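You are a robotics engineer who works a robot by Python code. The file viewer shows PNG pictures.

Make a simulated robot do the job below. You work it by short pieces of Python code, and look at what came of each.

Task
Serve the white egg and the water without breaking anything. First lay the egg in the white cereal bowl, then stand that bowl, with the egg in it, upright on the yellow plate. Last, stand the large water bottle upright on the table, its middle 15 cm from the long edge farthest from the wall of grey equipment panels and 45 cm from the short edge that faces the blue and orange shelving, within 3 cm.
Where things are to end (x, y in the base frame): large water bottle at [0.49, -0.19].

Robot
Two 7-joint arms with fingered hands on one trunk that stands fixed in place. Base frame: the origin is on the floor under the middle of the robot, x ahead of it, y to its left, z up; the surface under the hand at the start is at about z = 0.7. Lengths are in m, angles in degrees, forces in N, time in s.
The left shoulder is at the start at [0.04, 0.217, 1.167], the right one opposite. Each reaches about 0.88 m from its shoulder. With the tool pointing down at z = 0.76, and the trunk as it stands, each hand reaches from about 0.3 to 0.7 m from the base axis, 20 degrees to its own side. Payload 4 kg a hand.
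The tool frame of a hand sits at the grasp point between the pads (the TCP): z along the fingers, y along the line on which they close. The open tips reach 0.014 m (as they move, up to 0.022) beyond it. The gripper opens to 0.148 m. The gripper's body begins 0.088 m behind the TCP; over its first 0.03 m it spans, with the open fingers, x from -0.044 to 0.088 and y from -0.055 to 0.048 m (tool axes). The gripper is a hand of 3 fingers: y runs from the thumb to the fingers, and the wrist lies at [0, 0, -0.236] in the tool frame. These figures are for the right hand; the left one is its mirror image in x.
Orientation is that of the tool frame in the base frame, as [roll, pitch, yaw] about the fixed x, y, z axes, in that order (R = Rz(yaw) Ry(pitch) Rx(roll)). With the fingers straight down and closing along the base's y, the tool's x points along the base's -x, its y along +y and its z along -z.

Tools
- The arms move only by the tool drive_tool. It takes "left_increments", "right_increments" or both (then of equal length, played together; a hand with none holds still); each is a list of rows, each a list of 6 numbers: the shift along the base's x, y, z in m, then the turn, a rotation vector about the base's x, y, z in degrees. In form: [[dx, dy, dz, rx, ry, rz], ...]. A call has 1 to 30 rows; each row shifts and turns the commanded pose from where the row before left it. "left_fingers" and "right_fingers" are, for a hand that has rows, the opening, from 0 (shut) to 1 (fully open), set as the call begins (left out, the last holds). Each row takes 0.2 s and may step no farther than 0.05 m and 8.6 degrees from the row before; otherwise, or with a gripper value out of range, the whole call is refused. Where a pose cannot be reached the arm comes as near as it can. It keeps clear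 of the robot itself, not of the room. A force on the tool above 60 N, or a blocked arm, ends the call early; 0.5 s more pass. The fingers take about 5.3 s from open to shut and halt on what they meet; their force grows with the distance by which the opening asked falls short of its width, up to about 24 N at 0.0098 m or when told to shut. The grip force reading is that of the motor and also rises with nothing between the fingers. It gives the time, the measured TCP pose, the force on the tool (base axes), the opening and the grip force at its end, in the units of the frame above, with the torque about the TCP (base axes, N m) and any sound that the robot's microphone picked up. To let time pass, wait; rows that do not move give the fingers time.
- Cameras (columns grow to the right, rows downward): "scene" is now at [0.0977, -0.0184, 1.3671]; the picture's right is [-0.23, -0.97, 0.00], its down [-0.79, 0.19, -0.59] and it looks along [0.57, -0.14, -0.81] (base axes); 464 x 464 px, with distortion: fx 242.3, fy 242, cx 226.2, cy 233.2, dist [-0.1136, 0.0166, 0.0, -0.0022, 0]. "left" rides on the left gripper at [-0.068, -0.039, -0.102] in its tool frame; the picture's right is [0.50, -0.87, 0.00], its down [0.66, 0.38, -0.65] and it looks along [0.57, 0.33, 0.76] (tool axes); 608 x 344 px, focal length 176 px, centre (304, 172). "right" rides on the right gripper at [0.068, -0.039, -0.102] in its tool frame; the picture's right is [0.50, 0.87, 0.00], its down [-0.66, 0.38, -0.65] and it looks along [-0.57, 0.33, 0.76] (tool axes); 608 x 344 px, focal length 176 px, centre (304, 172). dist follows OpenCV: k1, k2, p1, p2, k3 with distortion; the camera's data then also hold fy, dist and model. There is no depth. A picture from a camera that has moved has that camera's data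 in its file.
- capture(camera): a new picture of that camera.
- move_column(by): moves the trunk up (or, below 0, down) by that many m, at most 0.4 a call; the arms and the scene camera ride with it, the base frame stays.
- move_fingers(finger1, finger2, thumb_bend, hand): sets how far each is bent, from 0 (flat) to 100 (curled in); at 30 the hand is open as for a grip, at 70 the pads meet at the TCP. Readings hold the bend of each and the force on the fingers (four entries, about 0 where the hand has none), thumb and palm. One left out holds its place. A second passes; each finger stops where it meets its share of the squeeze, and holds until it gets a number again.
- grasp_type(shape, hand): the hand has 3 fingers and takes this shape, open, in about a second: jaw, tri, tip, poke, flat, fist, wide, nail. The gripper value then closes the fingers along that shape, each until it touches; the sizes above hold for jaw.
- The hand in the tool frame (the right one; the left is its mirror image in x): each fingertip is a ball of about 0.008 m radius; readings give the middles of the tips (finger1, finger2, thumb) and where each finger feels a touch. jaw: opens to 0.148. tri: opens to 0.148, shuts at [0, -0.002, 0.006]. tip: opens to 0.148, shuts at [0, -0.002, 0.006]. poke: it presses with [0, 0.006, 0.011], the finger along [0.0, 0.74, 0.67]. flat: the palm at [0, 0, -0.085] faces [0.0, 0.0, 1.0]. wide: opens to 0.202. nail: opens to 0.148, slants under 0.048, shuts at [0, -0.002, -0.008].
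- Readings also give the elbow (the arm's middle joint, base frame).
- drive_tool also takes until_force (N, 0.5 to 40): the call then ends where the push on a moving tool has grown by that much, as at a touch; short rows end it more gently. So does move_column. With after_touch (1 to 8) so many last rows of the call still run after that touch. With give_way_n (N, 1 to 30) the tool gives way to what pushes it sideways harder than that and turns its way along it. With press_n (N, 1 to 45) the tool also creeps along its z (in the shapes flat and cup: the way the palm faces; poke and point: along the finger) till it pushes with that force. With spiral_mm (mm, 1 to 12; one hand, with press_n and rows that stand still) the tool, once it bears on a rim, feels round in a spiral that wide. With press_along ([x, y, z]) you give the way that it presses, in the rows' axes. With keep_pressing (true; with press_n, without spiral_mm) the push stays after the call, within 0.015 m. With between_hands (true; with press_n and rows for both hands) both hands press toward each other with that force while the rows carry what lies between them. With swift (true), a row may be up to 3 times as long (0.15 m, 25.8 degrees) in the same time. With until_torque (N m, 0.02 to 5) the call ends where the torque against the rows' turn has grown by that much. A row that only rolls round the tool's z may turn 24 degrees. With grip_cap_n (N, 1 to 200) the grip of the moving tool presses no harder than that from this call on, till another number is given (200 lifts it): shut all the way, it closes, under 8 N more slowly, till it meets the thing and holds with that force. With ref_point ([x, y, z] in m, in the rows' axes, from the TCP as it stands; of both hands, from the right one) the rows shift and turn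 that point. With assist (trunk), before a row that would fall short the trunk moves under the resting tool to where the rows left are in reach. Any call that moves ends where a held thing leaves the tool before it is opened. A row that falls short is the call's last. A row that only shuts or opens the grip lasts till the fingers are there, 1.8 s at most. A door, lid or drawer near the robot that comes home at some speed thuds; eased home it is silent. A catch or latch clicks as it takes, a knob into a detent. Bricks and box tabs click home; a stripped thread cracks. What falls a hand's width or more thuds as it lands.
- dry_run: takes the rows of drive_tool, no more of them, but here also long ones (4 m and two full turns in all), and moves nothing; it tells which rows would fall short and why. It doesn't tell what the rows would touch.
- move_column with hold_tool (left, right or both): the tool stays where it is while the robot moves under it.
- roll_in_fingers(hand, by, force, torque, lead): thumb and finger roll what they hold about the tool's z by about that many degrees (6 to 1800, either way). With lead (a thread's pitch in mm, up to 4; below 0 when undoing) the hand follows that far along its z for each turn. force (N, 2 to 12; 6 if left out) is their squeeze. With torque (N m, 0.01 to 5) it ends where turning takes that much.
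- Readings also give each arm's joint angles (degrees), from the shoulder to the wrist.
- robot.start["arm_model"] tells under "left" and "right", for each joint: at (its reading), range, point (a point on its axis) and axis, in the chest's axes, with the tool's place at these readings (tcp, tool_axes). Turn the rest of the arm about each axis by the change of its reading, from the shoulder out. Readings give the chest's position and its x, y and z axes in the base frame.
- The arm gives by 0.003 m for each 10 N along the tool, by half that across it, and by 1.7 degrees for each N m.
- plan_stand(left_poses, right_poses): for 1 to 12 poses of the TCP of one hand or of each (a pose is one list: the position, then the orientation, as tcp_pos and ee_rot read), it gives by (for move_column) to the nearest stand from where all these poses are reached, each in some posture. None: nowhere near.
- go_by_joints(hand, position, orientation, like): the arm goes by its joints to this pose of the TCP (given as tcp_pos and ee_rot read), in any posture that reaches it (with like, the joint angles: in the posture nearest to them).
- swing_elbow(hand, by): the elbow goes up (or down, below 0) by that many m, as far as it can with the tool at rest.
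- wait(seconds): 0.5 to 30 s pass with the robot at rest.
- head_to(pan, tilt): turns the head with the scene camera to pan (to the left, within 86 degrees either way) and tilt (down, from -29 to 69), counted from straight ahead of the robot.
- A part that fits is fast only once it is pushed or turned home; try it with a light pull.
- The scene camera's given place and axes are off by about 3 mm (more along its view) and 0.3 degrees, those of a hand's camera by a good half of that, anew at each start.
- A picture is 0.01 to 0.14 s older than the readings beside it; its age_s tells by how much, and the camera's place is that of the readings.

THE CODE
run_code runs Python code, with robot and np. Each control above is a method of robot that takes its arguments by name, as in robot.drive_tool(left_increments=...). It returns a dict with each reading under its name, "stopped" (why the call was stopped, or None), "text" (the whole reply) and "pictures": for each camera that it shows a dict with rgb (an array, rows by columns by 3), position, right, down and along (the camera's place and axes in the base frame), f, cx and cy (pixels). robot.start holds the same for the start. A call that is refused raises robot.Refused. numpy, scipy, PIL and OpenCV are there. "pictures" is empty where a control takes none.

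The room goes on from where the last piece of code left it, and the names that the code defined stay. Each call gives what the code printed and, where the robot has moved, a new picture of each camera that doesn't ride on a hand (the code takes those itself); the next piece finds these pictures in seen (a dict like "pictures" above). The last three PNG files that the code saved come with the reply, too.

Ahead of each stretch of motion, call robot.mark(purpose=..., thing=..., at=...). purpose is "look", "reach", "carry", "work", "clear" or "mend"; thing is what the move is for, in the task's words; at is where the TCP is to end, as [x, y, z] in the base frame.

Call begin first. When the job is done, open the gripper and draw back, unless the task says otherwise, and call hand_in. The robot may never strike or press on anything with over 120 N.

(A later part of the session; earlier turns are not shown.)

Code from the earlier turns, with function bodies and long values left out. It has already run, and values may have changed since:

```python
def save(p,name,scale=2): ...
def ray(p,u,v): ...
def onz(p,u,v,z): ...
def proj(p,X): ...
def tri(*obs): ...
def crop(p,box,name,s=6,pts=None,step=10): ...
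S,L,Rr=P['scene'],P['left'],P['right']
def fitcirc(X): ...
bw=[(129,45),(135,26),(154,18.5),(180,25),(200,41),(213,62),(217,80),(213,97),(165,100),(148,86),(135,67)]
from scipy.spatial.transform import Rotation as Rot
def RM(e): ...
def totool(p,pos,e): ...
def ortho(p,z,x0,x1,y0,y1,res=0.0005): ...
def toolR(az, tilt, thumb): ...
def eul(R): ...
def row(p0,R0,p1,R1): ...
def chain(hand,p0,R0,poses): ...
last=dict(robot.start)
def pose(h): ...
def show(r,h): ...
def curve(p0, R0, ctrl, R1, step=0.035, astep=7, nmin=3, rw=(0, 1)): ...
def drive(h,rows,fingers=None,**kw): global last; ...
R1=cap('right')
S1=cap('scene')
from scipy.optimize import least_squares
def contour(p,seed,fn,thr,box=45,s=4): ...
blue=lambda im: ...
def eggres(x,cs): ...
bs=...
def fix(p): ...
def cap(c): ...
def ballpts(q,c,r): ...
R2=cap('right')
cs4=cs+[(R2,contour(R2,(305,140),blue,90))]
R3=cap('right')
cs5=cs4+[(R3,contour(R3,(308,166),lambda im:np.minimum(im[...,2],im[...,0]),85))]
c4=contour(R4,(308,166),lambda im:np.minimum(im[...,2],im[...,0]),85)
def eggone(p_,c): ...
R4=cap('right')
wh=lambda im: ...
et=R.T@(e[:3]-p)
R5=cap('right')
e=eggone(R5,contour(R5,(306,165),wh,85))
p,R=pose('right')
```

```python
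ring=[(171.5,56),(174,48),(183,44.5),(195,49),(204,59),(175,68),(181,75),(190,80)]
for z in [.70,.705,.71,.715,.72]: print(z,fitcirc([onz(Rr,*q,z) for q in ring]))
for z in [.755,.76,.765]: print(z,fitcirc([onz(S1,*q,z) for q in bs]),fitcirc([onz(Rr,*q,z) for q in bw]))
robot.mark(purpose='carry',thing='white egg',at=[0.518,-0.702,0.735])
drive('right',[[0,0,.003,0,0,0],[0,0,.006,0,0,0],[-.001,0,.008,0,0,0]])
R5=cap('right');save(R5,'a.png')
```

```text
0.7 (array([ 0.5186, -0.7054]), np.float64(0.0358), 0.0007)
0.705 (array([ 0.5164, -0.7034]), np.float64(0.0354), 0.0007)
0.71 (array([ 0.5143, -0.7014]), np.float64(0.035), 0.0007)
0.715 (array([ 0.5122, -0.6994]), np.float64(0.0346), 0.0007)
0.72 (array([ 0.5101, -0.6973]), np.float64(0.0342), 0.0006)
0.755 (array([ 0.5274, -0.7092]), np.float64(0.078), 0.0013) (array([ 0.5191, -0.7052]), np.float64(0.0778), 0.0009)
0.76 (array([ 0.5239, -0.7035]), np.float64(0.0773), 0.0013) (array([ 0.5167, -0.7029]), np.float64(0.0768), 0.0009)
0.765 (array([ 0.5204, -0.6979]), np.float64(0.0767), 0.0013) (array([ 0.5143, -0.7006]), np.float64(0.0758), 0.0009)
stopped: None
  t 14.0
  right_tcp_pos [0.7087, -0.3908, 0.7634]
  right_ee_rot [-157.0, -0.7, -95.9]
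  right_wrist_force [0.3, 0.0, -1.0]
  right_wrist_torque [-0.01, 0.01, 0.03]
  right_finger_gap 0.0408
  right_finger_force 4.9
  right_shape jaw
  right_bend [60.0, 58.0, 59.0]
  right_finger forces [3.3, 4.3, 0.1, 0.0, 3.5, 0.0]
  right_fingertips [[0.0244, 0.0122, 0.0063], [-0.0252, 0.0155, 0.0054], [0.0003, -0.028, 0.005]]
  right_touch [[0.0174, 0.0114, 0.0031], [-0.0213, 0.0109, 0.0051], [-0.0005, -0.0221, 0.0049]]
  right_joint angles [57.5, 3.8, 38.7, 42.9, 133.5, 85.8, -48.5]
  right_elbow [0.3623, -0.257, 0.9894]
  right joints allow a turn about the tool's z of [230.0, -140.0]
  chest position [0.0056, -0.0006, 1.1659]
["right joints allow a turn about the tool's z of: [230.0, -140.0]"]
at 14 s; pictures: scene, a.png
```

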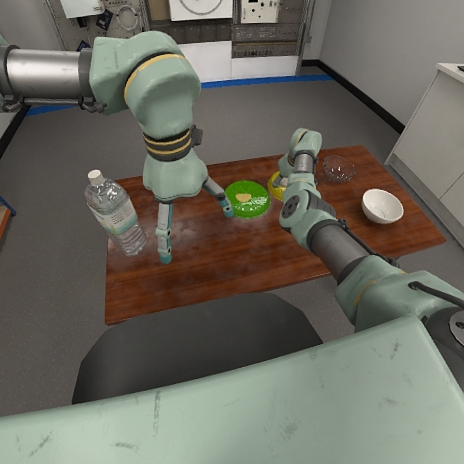

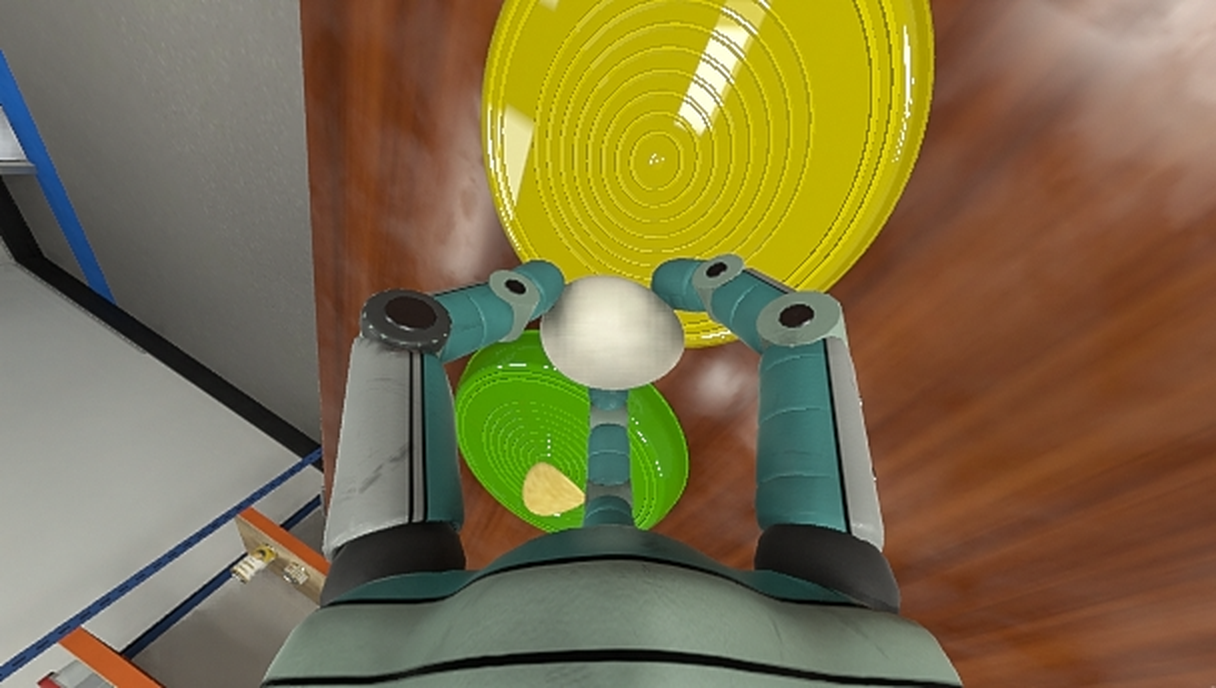

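```python
Rb=toolR(-45,23,-45)
pb=np.array([0.518,-0.702,0.73]); pa=pb+[-.005,.005,.075]
p,R=pose('right')
rows=curve(p,R,[p+[-.02,0,.08],pa+[0,.02,.07],pa],Rb,step=.028)
print(len(rows),robot.dry_run(right_increments=rows+[row(pa,Rb,pb,Rb)])['text'])
print((p+np.cumsum(np.array(rows)[:,:3],0)).round(3))
robot.mark(purpose='carry',thing='white egg',at=list(pb))
drive('right',rows)
R6=cap('right');S6=cap('scene');save(R6,'a.png')
```

```text
17 every row is in reach
right fingertips at the last pose, as now bent (base frame): [[0.493, -0.712, 0.719], [0.526, -0.676, 0.718], [0.536, -0.721, 0.736]]
[[ 0.707 -0.391  0.77 ]
 [ 0.699 -0.398  0.784]
 [ 0.686 -0.414  0.801]
 [ 0.671 -0.434  0.813]
 [ 0.656 -0.455  0.822]
 [ 0.642 -0.477  0.829]
 [ 0.627 -0.499  0.834]
 [ 0.613 -0.522  0.838]
 [ 0.598 -0.545  0.841]
 [ 0.584 -0.568  0.843]
 [ 0.57  -0.591  0.844]
 [ 0.556 -0.614  0.843]
 [ 0.542 -0.638  0.84 ]
 [ 0.53  -0.661  0.834]
 [ 0.518 -0.683  0.823]
 [ 0.514 -0.694  0.811]
 [ 0.513 -0.697  0.805]]
stopped: None
  t 17.9
  right_tcp_pos [0.5106, -0.6959, 0.8069]
  right_ee_rot [-156.9, -0.1, -135.0]
  right_wrist_force [0.2, -0.8, 0.1]
  right_wrist_torque [0.05, 0.0, 0.0]
  right_finger_gap 0.041
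  right_finger_force 4.9
  right_shape jaw
  right_bend [60.0, 59.0, 59.0]
  right_finger forces [2.9, 4.9, 0.1, 0.0, 4.7, 0.1]
  right_fingertips [[0.0244, 0.0122, 0.0063], [-0.0266, 0.0139, 0.0059], [0.0002, -0.0275, 0.0059]]
  right_touch [[0.0185, 0.0102, 0.0026], [-0.0209, 0.0107, 0.0051], [-0.0007, -0.0222, 0.0042]]
  right_joint angles [50.0, 25.5, 53.1, 58.8, 127.4, 101.1, -46.8]
  right_elbow [0.2953, -0.3941, 0.9751]
  right joints allow a turn about the tool's z of [230.0, -150.0]
  chest position [0.005, -0.003, 1.1659]
["right joints allow a turn about the tool's z of: [230.0, -150.0]"]
at 18 s; pictures: scene, a.png
```

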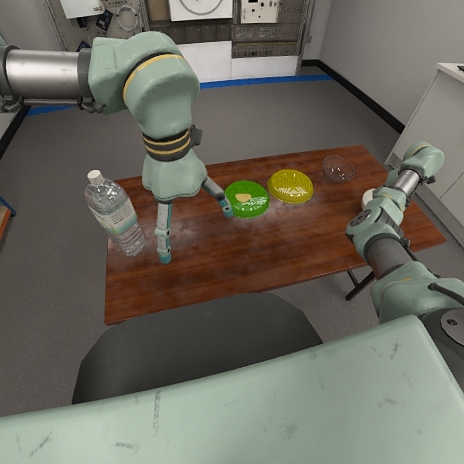

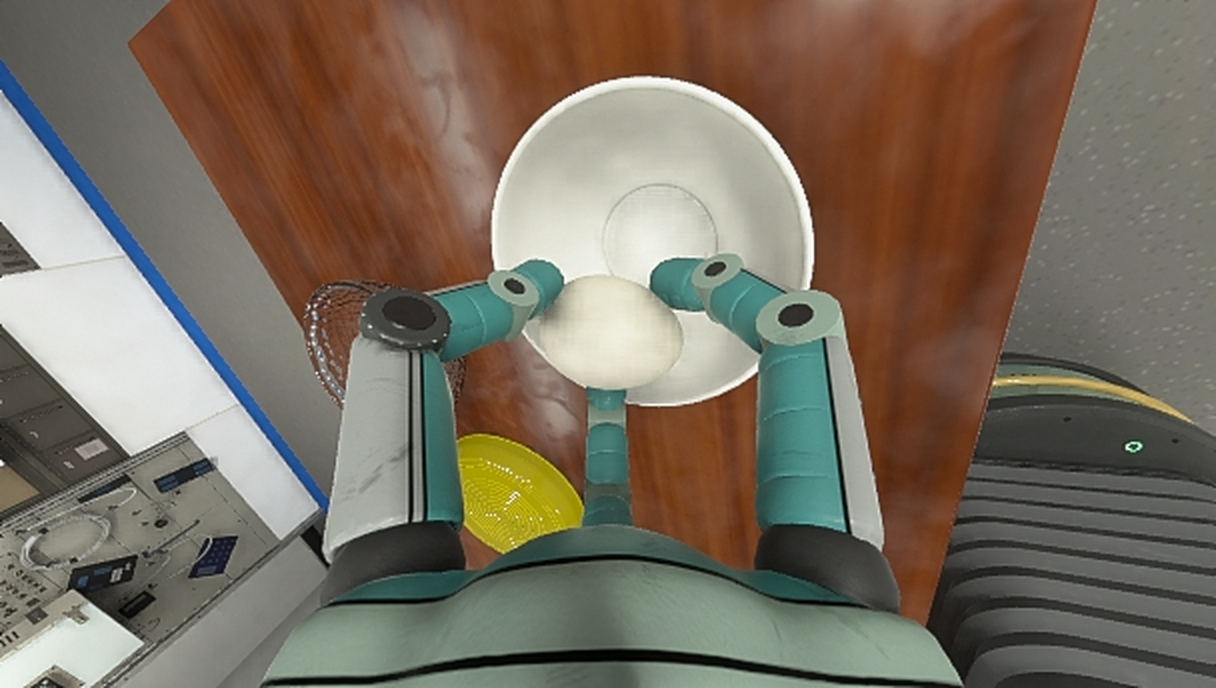

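```python
b6=np.array([(491,235),(505,170),(550,108),(600,82),(650,75),(710,88),(770,130),(803,185),(815,245),(750,378),(700,402),(655,406),(540,352)])/2-.25
r6=np.array([(602,240),(615,203),(657,183),(700,202),(717,240)])/2-.25
for z in [.755,.76,.765,.77]: print(z,fitcirc([onz(R6,*q,z) for q in b6]),fitcirc([onz(Rr,*q,z) for q in bw]))
for z in [.70,.705,.71,.715]: print(z,fitcirc([onz(R6,*q,z) for q in r6]),fitcirc([onz(Rr,*q,z) for q in ring]))
for z in [.695,.70,.705]: print(z,onz(R6,64,22,z).round(3),onz(R6,548,0,z).round(3),onz(R6,465,305,z).round(3))
crop(R6,(220,25,420,285),'a.png',4,np.vstack([b6,r6]))
crop(S6,(210,145,370,230),'b.png',7)
```

```text
0.755 (array([ 0.5164, -0.7002]), np.float64(0.0788), 0.0003) (array([ 0.5191, -0.7052]), np.float64(0.0778), 0.0009)
0.76 (array([ 0.5146, -0.7015]), np.float64(0.0764), 0.0003) (array([ 0.5167, -0.7029]), np.float64(0.0768), 0.0009)
0.765 (array([ 0.5129, -0.7028]), np.float64(0.0739), 0.0003) (array([ 0.5143, -0.7006]), np.float64(0.0758), 0.0009)
0.77 (array([ 0.5111, -0.7041]), np.float64(0.0715), 0.0003) (array([ 0.5119, -0.6983]), np.float64(0.0748), 0.0009)
0.7 (array([ 0.5158, -0.7015]), np.float64(0.0359), 0.0003) (array([ 0.5186, -0.7054]), np.float64(0.0358), 0.0007)
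0.705 (array([ 0.5145, -0.7024]), np.float64(0.035), 0.0003) (array([ 0.5164, -0.7034]), np.float64(0.0354), 0.0007)
0.71 (array([ 0.5132, -0.7034]), np.float64(0.0342), 0.0003) (array([ 0.5143, -0.7014]), np.float64(0.035), 0.0007)
0.715 (array([ 0.5119, -0.7043]), np.float64(0.0334), 0.0003) (array([ 0.5122, -0.6994]), np.float64(0.0346), 0.0007)
0.695 [ 0.938 -0.931  0.695] [ 0.343 -0.764  0.695] [ 0.342 -0.387  0.695]
0.7 [ 0.927 -0.927  0.7  ] [ 0.345 -0.764  0.7  ] [ 0.345 -0.395  0.7  ]
0.705 [ 0.916 -0.923  0.705] [ 0.348 -0.763  0.705] [ 0.348 -0.403  0.705]
at 18 s; pictures: a.png, b.png
```

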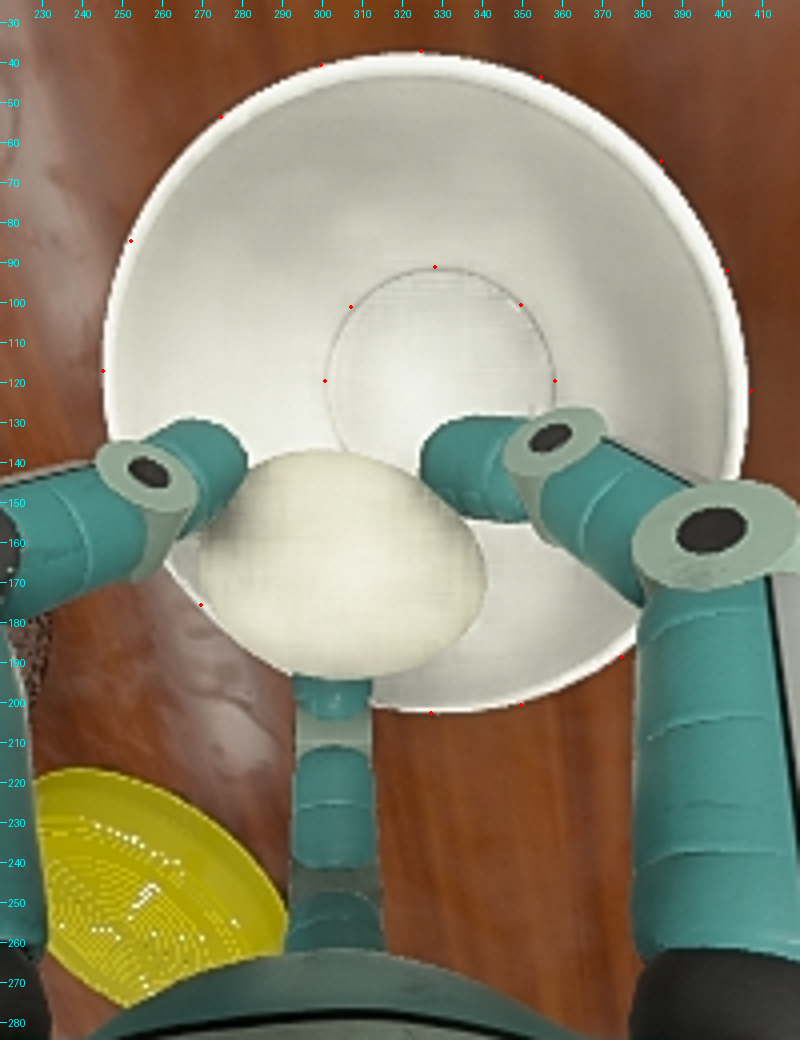

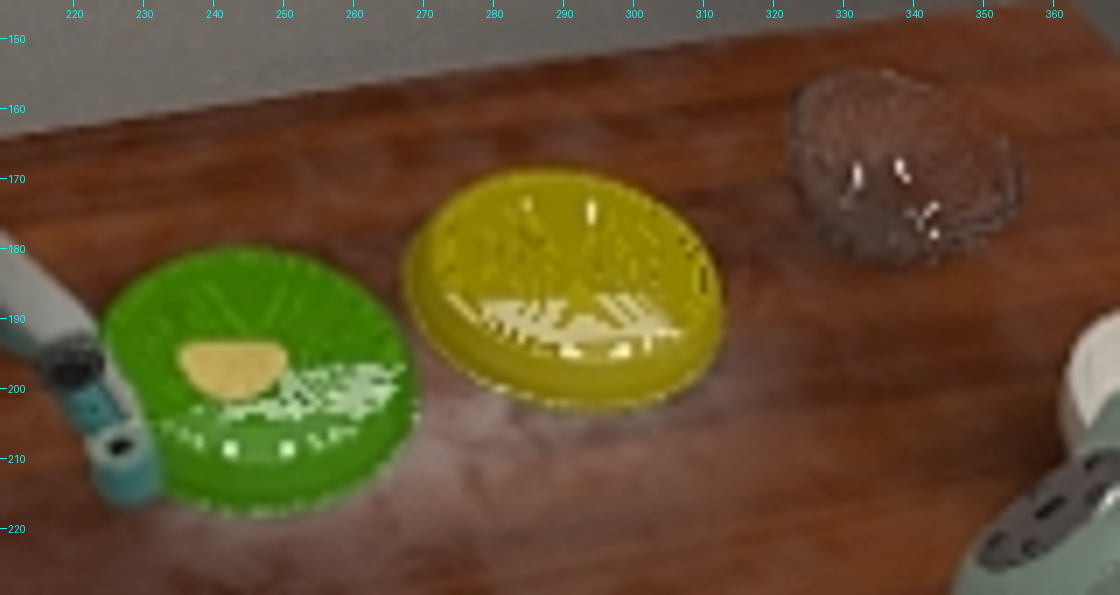

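```python
q=totool(R6,last['right_tcp_pos'],last['right_ee_rot'])
for name,uvs in [('open',[(174,153.5),(181,110.5)]),('.051',[(172,154.5),(226,131.5)]),('.0446',[(179,154.5),(235,135)]),('.028',[(203.5,156),(256.5,143)])]:
  for xo in [.008,.01]:
    out=[]
    for uv in uvs:
        o,d=ray(q,*uv); out.append((o+d*(xo-o[0])/d[0]).round(4))
    print(name,xo,out)
# simple finger model
def finger(r,z=.006,base=(.036,-.092),l=(.052,.031,.026)):
    j2=np.array([r,z-l[2]]);b=np.array(base);d=j2-b;D=min(np.linalg.norm(d),l[0]+l[1]-1e-6)
    a=np.arccos((l[0]**2+D*D-l[1]**2)/(2*l[0]*D))+np.arctan2(d[0],d[1])
    j1=b+l[0]*np.array([np.sin(a),np.cos(a)]);return np.array([b,j1,j2,[r,z]])
for r in [.051,.0446,.028,.012]: print(finger(r).round(4).tolist())
dirs=np.array([[.866,.5],[-.866,.5],[0,-1]])
def fpts(rs):
    out=[]
    for d,r in zip(dirs,rs):
        J=finger(r);pts=np.vstack([np.linspace(J[i],J[i+1],12) for i in range(3)])
        out.append(np.c_[pts[:,:1]*d,pts[:,1]])
    return out
prof=np.array([(0,.7035),(.035,.7035),(.047,.709),(.058,.719),(.066,.732),(.071,.746),(.074,.76)])
prof=np.vstack([np.linspace(prof[i],prof[i+1],15) for i in range(len(prof)-1)])
bc=np.array([.515,-.702])
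def clear(p,R,rs):
    o=[]
    for F in fpts(rs):
        W=p+F@R.T; rz=np.c_[np.linalg.norm(W[:,:2]-bc,axis=1),W[:,2]]
        D=np.linalg.norm(rz[:,None]-prof[None],axis=2).min(1)-.0025-.01
        o.append((round(D[:24].min(),4),round(D[24:].min(),4)))
    return np.array(o).tolist()
u=np.array([.707,-.707,0])
for t in [18,20,23]:
    for off in [0,.006,.012]:
        pp=np.r_[bc,.731]+off*u;print(t,off,clear(pp,toolR(-45,t,-45),[.029]*3),clear(pp,toolR(-45,t,-45),[.037]*3))
    print(chain('right',*pose('right'),[(pp+[0,0,-.004],toolR(-45,t,-45))]))
```

```text
open 0.008 [array([ 0.008 , -0.064 , -0.0444]), array([ 0.008 , -0.0755, -0.0151])]
open 0.01 [array([ 0.01  , -0.0632, -0.0463]), array([ 0.01  , -0.0743, -0.018 ])]
.051 0.008 [array([ 0.008 , -0.0642, -0.0453]), array([ 0.008 , -0.0529, -0.0158])]
.051 0.01 [array([ 0.01  , -0.0634, -0.0472]), array([ 0.01  , -0.0524, -0.0186])]
.0446 0.008 [array([ 0.008 , -0.0624, -0.044 ]), array([ 0.008 , -0.0481, -0.0153])]
.0446 0.01 [array([ 0.01  , -0.0616, -0.0459]), array([ 0.01  , -0.0478, -0.0181])]
.028 0.008 [array([ 0.008 , -0.0547, -0.0397]), array([ 0.008 , -0.0359, -0.0137])]
.028 0.01 [array([ 0.01  , -0.0542, -0.0417]), array([ 0.01  , -0.0361, -0.0166])]
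[[0.036, -0.092], [0.064, -0.0482], [0.051, -0.02], [0.051, 0.006]]
[[0.036, -0.092], [0.0609, -0.0464], [0.0446, -0.02], [0.0446, 0.006]]
[[0.036, -0.092], [0.0499, -0.0419], [0.028, -0.02], [0.028, 0.006]]
[[0.036, -0.092], [0.0357, -0.04], [0.012, -0.02], [0.012, 0.006]]
18 0 [[0.0043, 0.0048], [0.0043, 0.0048], [0.0341, 0.0178]] [[-0.0011, 0.0018], [-0.0011, 0.0018], [0.0301, 0.0146]]
18 0.006 [[0.0079, 0.0048], [0.0079, 0.0048], [0.0288, 0.014]] [[0.0023, 0.0027], [0.0023, 0.0027], [0.0245, 0.0095]]
18 0.012 [[0.0111, 0.0048], [0.0111, 0.0048], [0.0234, 0.0096]] [[0.0055, 0.0033], [0.0055, 0.0033], [0.0189, 0.0044]]
right hand would fall short: row 1 (row 1: the arm is stretched; short by 0.008 m and 1.0 degrees; the last pose is in reach with the trunk moved by -0.05 m; with assist the robot looks for a place from which the rows are in reach)
right fingertips at the last pose, as now bent (base frame): [[0.5, -0.721, 0.715], [0.535, -0.685, 0.715], [0.545, -0.731, 0.728]]
20 0 [[0.0033, 0.0044], [0.0033, 0.0044], [0.0362, 0.0188]] [[-0.0023, 0.0014], [-0.0023, 0.0014], [0.0319, 0.0155]]
20 0.006 [[0.007, 0.0044], [0.007, 0.0044], [0.0307, 0.0148]] [[0.0013, 0.0023], [0.0013, 0.0023], [0.0262, 0.0104]]
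20 0.012 [[0.0102, 0.0044], [0.0102, 0.0044], [0.0252, 0.0103]] [[0.0046, 0.0028], [0.0046, 0.0028], [0.0206, 0.0053]]
every row is in reach
right fingertips at the last pose, as now bent (base frame): [[0.5, -0.721, 0.715], [0.535, -0.685, 0.715], [0.545, -0.731, 0.729]]
23 0 [[0.0019, 0.0038], [0.0019, 0.0038], [0.0391, 0.0202]] [[-0.0038, 0.0008], [-0.0038, 0.0008], [0.0345, 0.0169]]
23 0.006 [[0.0056, 0.0038], [0.0056, 0.0038], [0.0335, 0.0161]] [[-0.0001, 0.0017], [-0.0001, 0.0017], [0.0287, 0.0118]]
23 0.012 [[0.009, 0.0038], [0.009, 0.0038], [0.0279, 0.0113]] [[0.0033, 0.0021], [0.0033, 0.0021], [0.023, 0.0066]]
every row is in reach
right fingertips at the last pose, as now bent (base frame): [[0.501, -0.721, 0.714], [0.536, -0.685, 0.714], [0.544, -0.731, 0.73]]
at 18 s; pictures: scene
```

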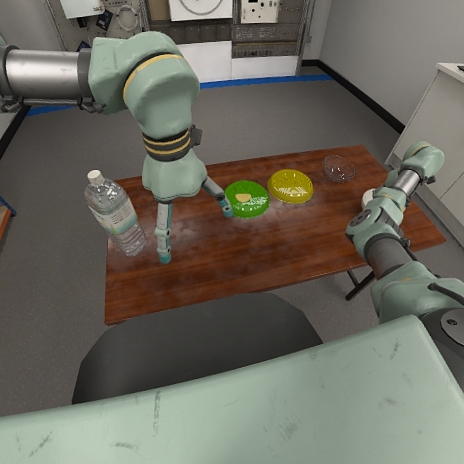

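```python
Rb=toolR(-45,21.5,-45)
pb=np.r_[bc,.73]+.013*u
robot.mark(purpose='carry',thing='white egg',at=list(pb))
p,R=pose('right')
drive('right',curve(p,R,[pb+[0,0,.045],pb+[0,0,.012]],Rb,step=.016))
R7=cap('right');save(R7,'b.png')
p,R=pose('right')
d=pb+[0,0,-.008]-p
drive('right',[list(d/10)+[0,0,0]]*10,until_force=1.8)
R8=cap('right');save(R8,'a.png')
```

```text
stopped: None
  t 20.8
  right_tcp_pos [0.5257, -0.7131, 0.7409]
  right_ee_rot [-158.1, -0.1, -134.9]
  right_wrist_force [-0.4, -0.4, -0.9]
  right_wrist_torque [0.03, -0.02, 0.0]
  right_finger_gap 0.0407
  right_finger_force 5.0
  right_shape jaw
  right_bend [60.0, 58.0, 59.0]
  right_finger forces [3.1, 4.5, 0.1, 0.0, 4.3, 0.0]
  right_fingertips [[0.0244, 0.0122, 0.0063], [-0.0266, 0.0139, 0.0059], [-0.0004, -0.0283, 0.0055]]
  right_touch [[0.018, 0.0117, 0.0037], [-0.0206, 0.0111, 0.0052], [-0.0018, -0.0225, 0.0048]]
  right_joint angles [53.9, 31.6, 56.9, 32.0, 132.2, 76.9, -33.3]
  right_elbow [0.2896, -0.4283, 1.0045]
  right joints allow a turn about the tool's z of [210.0, -150.0]
  chest position [0.0049, -0.0031, 1.1659]
["right joints allow a turn about the tool's z of: [210.0, -150.0]"]
stopped: stopped in row 8 (right hand): the force on the tool changed by as much as was asked; the commanded pose now lies on the row's line, as far along as the tool got
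  t 22.9
  right_tcp_pos [0.5233, -0.7115, 0.7285]
  right_ee_rot [-158.2, 0.0, -134.9]
  right_wrist_force [-0.1, 1.2, 0.8]
  right_wrist_torque [0.03, 0.01, -0.03]
  right_finger_gap 0.0407
  right_finger_force 4.9
  right_shape jaw
  right_bend [60.0, 58.0, 59.0]
  right_finger forces [2.7, 5.0, 0.0, 0.0, 4.3, 0.0]
  right_fingertips [[0.0235, 0.0131, 0.0061], [-0.0266, 0.0139, 0.0059], [0.0003, -0.0268, 0.0052]]
  right_touch [[0.0187, 0.0117, 0.0028], [-0.021, 0.0108, 0.0049], [-0.0012, -0.022, 0.0053]]
  right_joint angles [53.4, 32.0, 57.7, 30.0, 132.8, 74.4, -32.2]
  right_elbow [0.2874, -0.4318, 1.0055]
  right joints allow a turn about the tool's z of [200.0, -150.0]
  chest position [0.0048, -0.003, 1.1659]
["right joints allow a turn about the tool's z of: [200.0, -150.0]", "stopped in row 8 (right hand): the force on the tool changed by as much as was asked; the commanded pose now lies on the row's line, as far along as the tool got"]
at 23 s; pictures: scene, b.png, a.png
```

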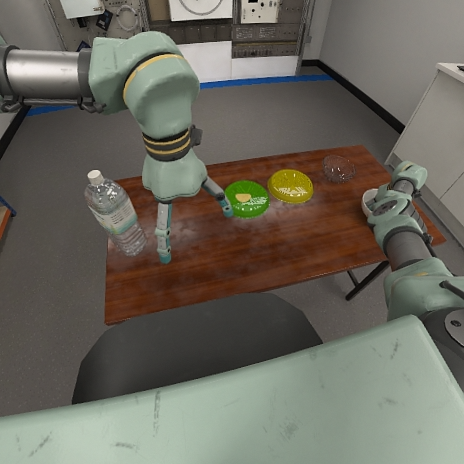

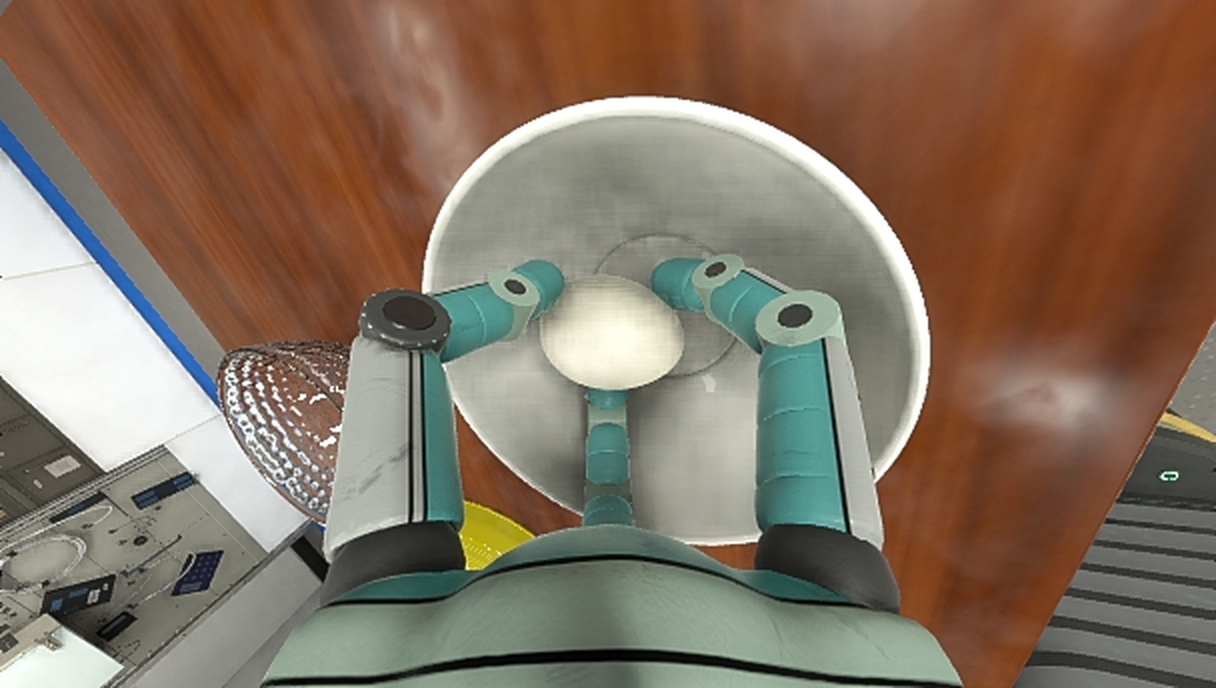

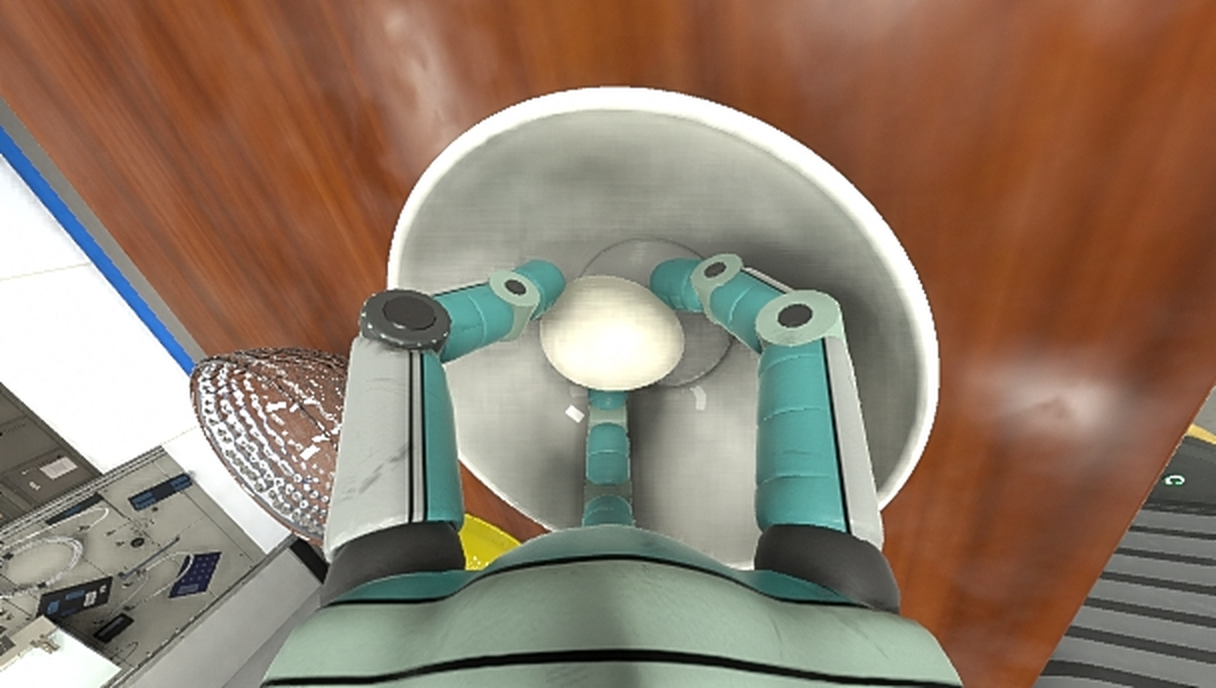

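```python
def finger(r,z=.006,base=(.036,-.091),l=(.0525,.031,.024)):
    s=np.radians(np.interp(r,[.008,.028,.0446,.051,.082],[28,19,8,3,-17]))
    j2=np.array([r+l[2]*np.sin(s),z-l[2]*np.cos(s)]);b=np.array(base);d=j2-b;D=min(np.linalg.norm(d),l[0]+l[1]-1e-6)
    a=np.arccos((l[0]**2+D*D-l[1]**2)/(2*l[0]*D))+np.arctan2(d[0],d[1])
    j1=b+l[0]*np.array([np.sin(a),np.cos(a)]);return np.array([b,j1,j2,[r,z]])
# outer profile of the bowl from the scene silhouette
sil=[(361,203),(361.5,207),(363.5,212.5),(367,217.5),(372,221),(378,222.8),(385,223.3),(392,222)]
cS=np.array([0.5239,-0.7035])
for z in np.arange(.70,.761,.01):
    print(round(z,3),round(min(np.linalg.norm(onz(S1,*q_,z)[:2]-cS) for q_ in sil),4))
Rg=toolR(-45,43,-45)
for rad in [.066,.069,.072]:
  for z in [.738,.742]:
    pg=np.r_[bc,z]-rad*u; print(rad,z,clear(pg,Rg,[.0134]*3),clear(pg,Rg,[.03]*3))
robot.mark(purpose='clear',thing='white egg',at=[0.51,-0.70,0.79])
drive('right',[[0]*6]*3+[[0,0,.001,0,0,0]],0.38)
R9=cap('right');save(R9,'a.png')
```

```text
0.7 0.0427
0.71 0.0521
0.72 0.0607
0.73 0.0679
0.74 0.0726
0.75 0.0787
0.76 0.0861
0.066 0.738 [[0.0049, -0.0094], [0.0049, -0.0094], [0.0033, 0.0033]] [[0.0145, 0.0017], [0.0145, 0.0017], [0.016, 0.0157]]
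0.066 0.742 [[0.0041, -0.0111], [0.0041, -0.0111], [0.0051, 0.0044]] [[0.0135, -0.0002], [0.0135, -0.0002], [0.0184, 0.0175]]
0.069 0.738 [[0.0078, -0.0069], [0.0078, -0.0069], [0.0005, 0.0004]] [[0.0172, 0.0041], [0.0172, 0.0041], [0.0136, 0.013]]
0.069 0.742 [[0.0069, -0.0083], [0.0069, -0.0083], [0.0027, 0.0016]] [[0.0163, 0.0024], [0.0163, 0.0024], [0.0162, 0.0147]]
0.072 0.738 [[0.0106, -0.0042], [0.0106, -0.0042], [-0.0021, -0.0025]] [[0.02, 0.0066], [0.02, 0.0066], [0.0113, 0.0103]]
0.072 0.742 [[0.0098, -0.0056], [0.0098, -0.0056], [0.0005, -0.0013]] [[0.0191, 0.0051], [0.0191, 0.0051], [0.0141, 0.012]]
stopped: None
  t 24.9
  right_tcp_pos [0.5242, -0.7104, 0.7303]
  right_ee_rot [-158.5, 0.1, -134.9]
  right_wrist_force [-0.9, -2.1, 1.7]
  right_wrist_torque [0.07, 0.03, 0.03]
  right_finger_gap 0.0573
  right_finger_force 0.0
  right_shape jaw
  right_bend [55.0, 54.0, 54.0]
  right_finger forces [2.4, 3.7, 0.0, 0.0, 0.0, 0.0]
  right_fingertips [[0.0307, 0.0184, 0.0062], [-0.0324, 0.0185, 0.0059], [0.0004, -0.0359, 0.0045]]
  right_touch [[0.0495, 0.03, -0.005], [-0.0499, 0.0302, -0.0056], None]
  right_joint angles [54.0, 32.5, 57.5, 28.9, 132.6, 74.4, -32.0]
  right_elbow [0.2874, -0.4338, 1.0067]
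  right joints allow a turn about the tool's z of [200.0, -150.0]
  chest position [0.0045, -0.003, 1.1659]
["right joints allow a turn about the tool's z of: [200.0, -150.0]"]
at 25 s; pictures: scene, a.png
```

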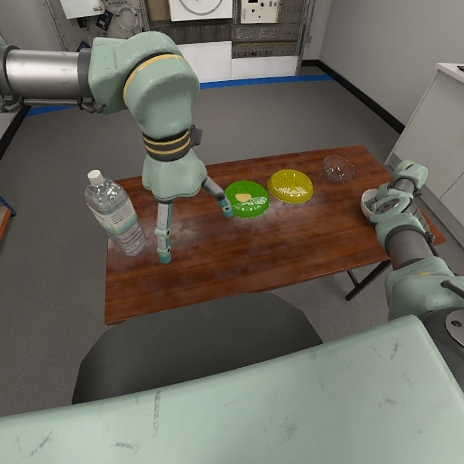

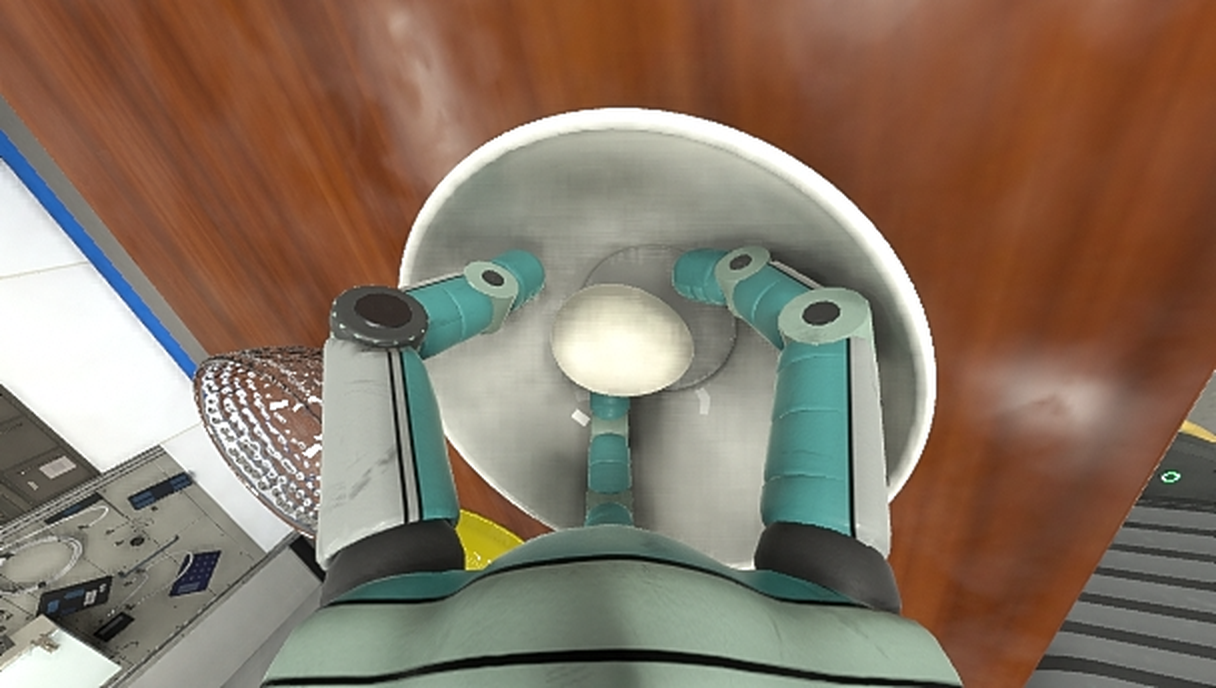

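```python
p,R=pose('right')
for t in last['right_touch'][:2]:
    w=p+R@np.array(t);print('touch',w.round(4),np.linalg.norm(w[:2]-bc))
pre=np.r_[bc,.797]-.079*u
rows=curve(p,R,[p+[0,0,.05],p+[0,0,.09]-.02*u,pre+[0,0,.025],pre],Rg,step=.018,rw=(.3,1))
pp,RR=p.copy(),R.copy()
for r_ in rows:
    pp=pp+r_[:3];RR=Rot.from_rotvec(np.radians(r_[3:])).as_matrix()@RR;print(pp.round(3),np.min(clear(pp,RR,[.036]*3)))
print(robot.dry_run(right_increments=rows)['text'])
robot.mark(purpose='reach',thing='white cereal bowl',at=list(np.r_[bc,.74]-.072*u))
drive('right',rows)
R10=cap('right');S10=cap('scene');save(R10,'a.png')
```

```text
touch [ 0.4682 -0.7245  0.7239] 0.05191201384491269
touch [ 0.5381 -0.6538  0.7245] 0.053470397088187856
[ 0.524 -0.71   0.735] 0.0027
[ 0.524 -0.71   0.745] 0.0083
[ 0.521 -0.708  0.762] 0.0189
[ 0.517 -0.703  0.778] 0.0262
[ 0.51  -0.696  0.792] 0.0276
[ 0.5   -0.687  0.802] 0.027
[ 0.489 -0.676  0.809] 0.0254
[ 0.477 -0.664  0.812] 0.0237
[ 0.465 -0.652  0.809] 0.0221
[ 0.46  -0.647  0.801] 0.0186
[ 0.459 -0.646  0.797] 0.0156
every row is in reach
right fingertips at the last pose, as now bent (base frame): [[0.431, -0.662, 0.78], [0.475, -0.617, 0.779], [0.48, -0.668, 0.818]]
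stopped: None
  t 27.8
  right_tcp_pos [0.4574, -0.6452, 0.7961]
  right_ee_rot [-136.9, -0.4, -135.2]
  right_wrist_force [-0.1, -0.3, 0.5]
  right_wrist_torque [0.01, 0.03, 0.01]
  right_finger_gap 0.0571
  right_finger_force 0.1
  right_shape jaw
  right_bend [55.0, 54.0, 54.0]
  right_finger forces [0.1, 0.1, 0.0, 0.0, 0.0, 0.0]
  right_fingertips [[0.0307, 0.0184, 0.0062], [-0.031, 0.0177, 0.0062], [0.0004, -0.0359, 0.0045]]
  right_joint angles [33.1, 6.7, 62.0, 96.9, 142.2, 91.9, -52.4]
  right_elbow [0.2469, -0.2857, 0.8753]
  right joints allow a turn about the tool's z of [320.0, -170.0]
  chest position [0.0051, -0.0019, 1.1668]
["right joints allow a turn about the tool's z of: [320.0, -170.0]"]
at 28 s; pictures: scene, a.png
```

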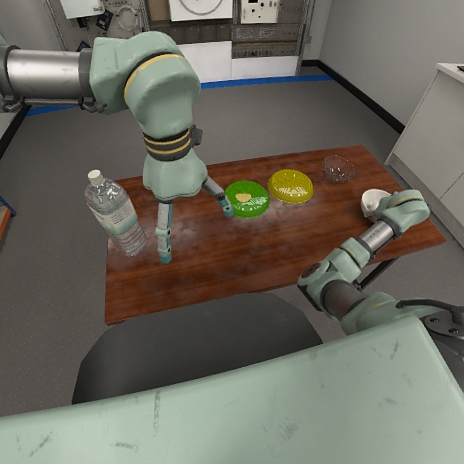

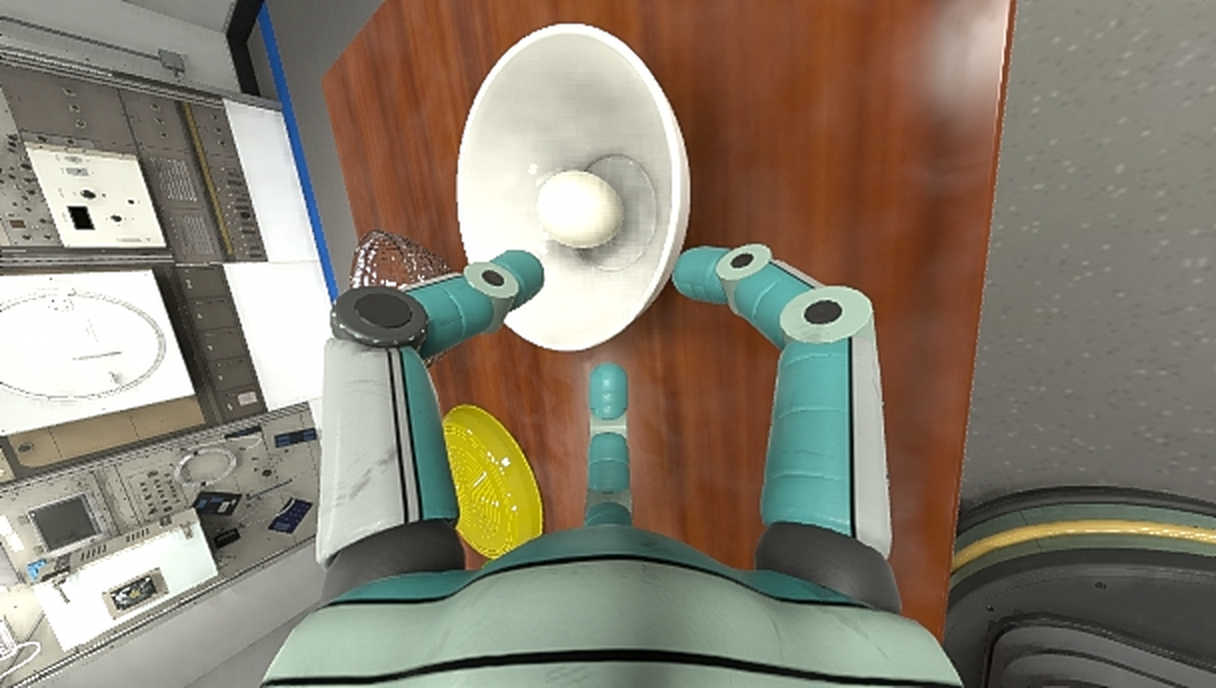

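```python
b10=np.array([(457,180),(465,120),(495,65),(535,30),(570,23),(610,35),(650,80),(675,140),(681,200),(668,260),(630,325),(600,345),(570,351),(535,342),(465,250)])/2-.25
for z in [.755,.76,.765]: print(z,fitcirc([onz(R10,*q,z) for q in b10]))
print('egg',onz(R10,290,104.3,.726))
crop(R10,(215,0,360,190),'a.png',6,b10)
bc=fitcirc([onz(R10,*q,.76) for q in b10])[0]
for rad in [.070,.073,.076]:
  for z in [.74,.744]:
    pg=np.r_[bc,z]-rad*u; print(rad,z,[clear(pg,Rg,[r_]*3)[1:] for r_ in (.01,.015,.02,.036)])
```

```text
0.755 (array([ 0.524 , -0.7002]), np.float64(0.0795), 0.0009)
0.76 (array([ 0.519 , -0.6989]), np.float64(0.0767), 0.0009)
0.765 (array([ 0.5139, -0.6976]), np.float64(0.074), 0.0008)
egg [ 0.52153698 -0.70140033  0.726     ]
0.07 0.74 [[[0.0064, -0.0087], [-0.0021, -0.0025]], [[0.0092, -0.0058], [0.002, 0.0012]], [[0.012, -0.0027], [0.0061, 0.0051]], [[0.0209, 0.0084], [0.0185, 0.0176]]]
0.07 0.744 [[[0.0056, -0.0101], [0.0005, -0.0014]], [[0.0083, -0.0072], [0.0047, 0.0025]], [[0.0111, -0.0041], [0.0088, 0.0065]], [[0.0201, 0.0069], [0.0213, 0.0196]]]
0.073 0.74 [[[0.0093, -0.0059], [-0.0045, -0.0053]], [[0.012, -0.003], [-0.0003, -0.0016]], [[0.0148, 0.0], [0.0038, 0.0023]], [[0.0237, 0.0109], [0.0164, 0.015]]]
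0.073 0.744 [[[0.0085, -0.0073], [-0.0013, -0.0042]], [[0.0112, -0.0044], [0.0028, -0.0004]], [[0.014, -0.0013], [0.0069, 0.0036]], [[0.0228, 0.0096], [0.0194, 0.017]]]
0.076 0.74 [[[0.0122, -0.0031], [-0.0063, -0.0083]], [[0.0149, -0.0002], [-0.0022, -0.0045]], [[0.0176, 0.0028], [0.0019, -0.0005]], [[0.0264, 0.0136], [0.0144, 0.0124]]]
0.076 0.744 [[[0.0114, -0.0045], [-0.0026, -0.0071]], [[0.014, -0.0016], [0.0013, -0.0032]], [[0.0168, 0.0014], [0.0053, 0.0009]], [[0.0256, 0.0122], [0.0176, 0.0143]]]
at 28 s; pictures: a.png
```

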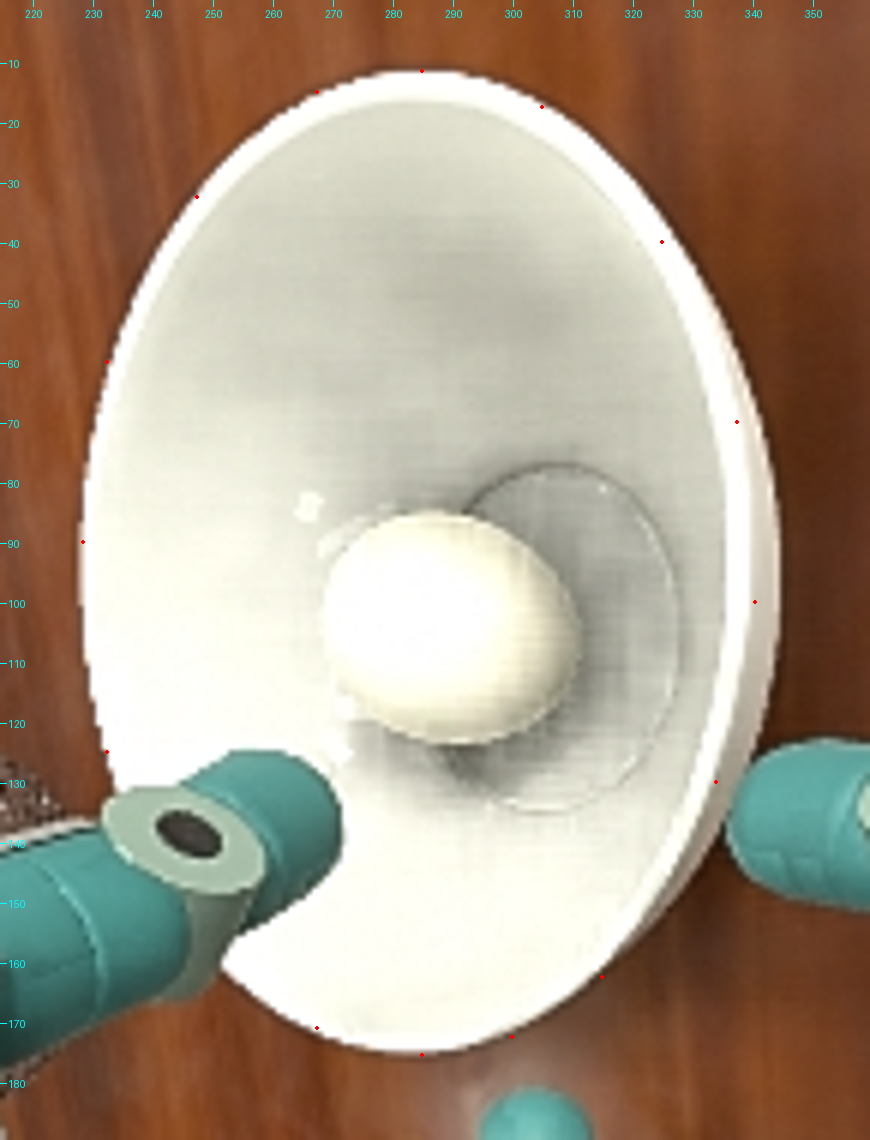

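```python
bc=np.array([.5175,-.6995])
pg=np.r_[bc,.74]-.073*u
Rg=toolR(-45,42,-45)
p,R=pose('right')
rows=curve(p,R,[pg+[0,0,.025]-.003*u,pg],Rg,step=.016)
print(robot.dry_run(right_increments=rows)['text'])
robot.mark(purpose='reach',thing='white cereal bowl',at=list(pg))
r=drive('right',rows,0.28)
R11=cap('right');save(R11,'b.png')
if r['stopped'] is None and max(r['right_finger forces'])<1:
    drive('right',[[0]*6]*4,0.0,grip_cap_n=200)
R12=cap('right');save(R12,'a.png')
```

```text
every row is in reach
right fingertips at the last pose, as now bent (base frame): [[0.439, -0.664, 0.724], [0.484, -0.62, 0.724], [0.489, -0.671, 0.761]]
stopped: None
  t 30.4
  right_tcp_pos [0.4678, -0.6503, 0.7403]
  right_ee_rot [-137.9, 0.4, -135.2]
  right_wrist_force [0.6, 0.3, 0.2]
  right_wrist_torque [-0.02, -0.04, 0.01]
  right_finger_gap 0.0406
  right_finger_force 0.1
  right_shape jaw
  right_bend [59.0, 59.0, 59.0]
  right_finger forces [0.1, 0.0, 0.0, 0.1, 0.0, 0.0]
  right_fingertips [[0.0251, 0.0139, 0.0058], [-0.0257, 0.0134, 0.0061], [-0.0005, -0.029, 0.0055]]
  right_joint angles [32.5, 6.4, 64.9, 86.9, 148.1, 79.4, -48.2]
  right_elbow [0.2452, -0.2843, 0.8708]
  right joints allow a turn about the tool's z of [310.0, -160.0]
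  chest position [0.0051, -0.0019, 1.1668]
["right joints allow a turn about the tool's z of: [310.0, -160.0]"]
stopped: None
  t 33.7
  right_tcp_pos [0.4675, -0.6501, 0.7401]
  right_ee_rot [-138.3, 0.5, -135.1]
  right_wrist_force [0.2, -0.6, -0.1]
  right_mean force [0.01, -0.45, 0.02]
  right_wrist_torque [0.15, 0.14, 0.01]
  right_finger_gap 0.0049
  right_finger_force 23.4
  right_shape jaw
  right_bend [71.0, 71.0, 69.0]
  right_finger forces [0.1, 24.5, 0.0, 0.0, 23.2, 0.1]
  right_fingertips [[0.006, 0.0063, 0.0038], [-0.0053, 0.0041, 0.0045], [0.0003, -0.0088, 0.0053]]
  right_touch [None, [-0.0029, 0.0013, 0.0093], [-0.0011, -0.0051, 0.004]]
  right_joint angles [32.6, 6.5, 64.8, 87.0, 147.6, 80.1, -48.3]
  right_elbow [0.2452, -0.2843, 0.8708]
  right joints allow a turn about the tool's z of [310.0, -160.0]
  chest position [0.0056, -0.0024, 1.1668]
["right joints allow a turn about the tool's z of: [310.0, -160.0]"]
at 34 s; pictures: scene, b.png, a.png
```

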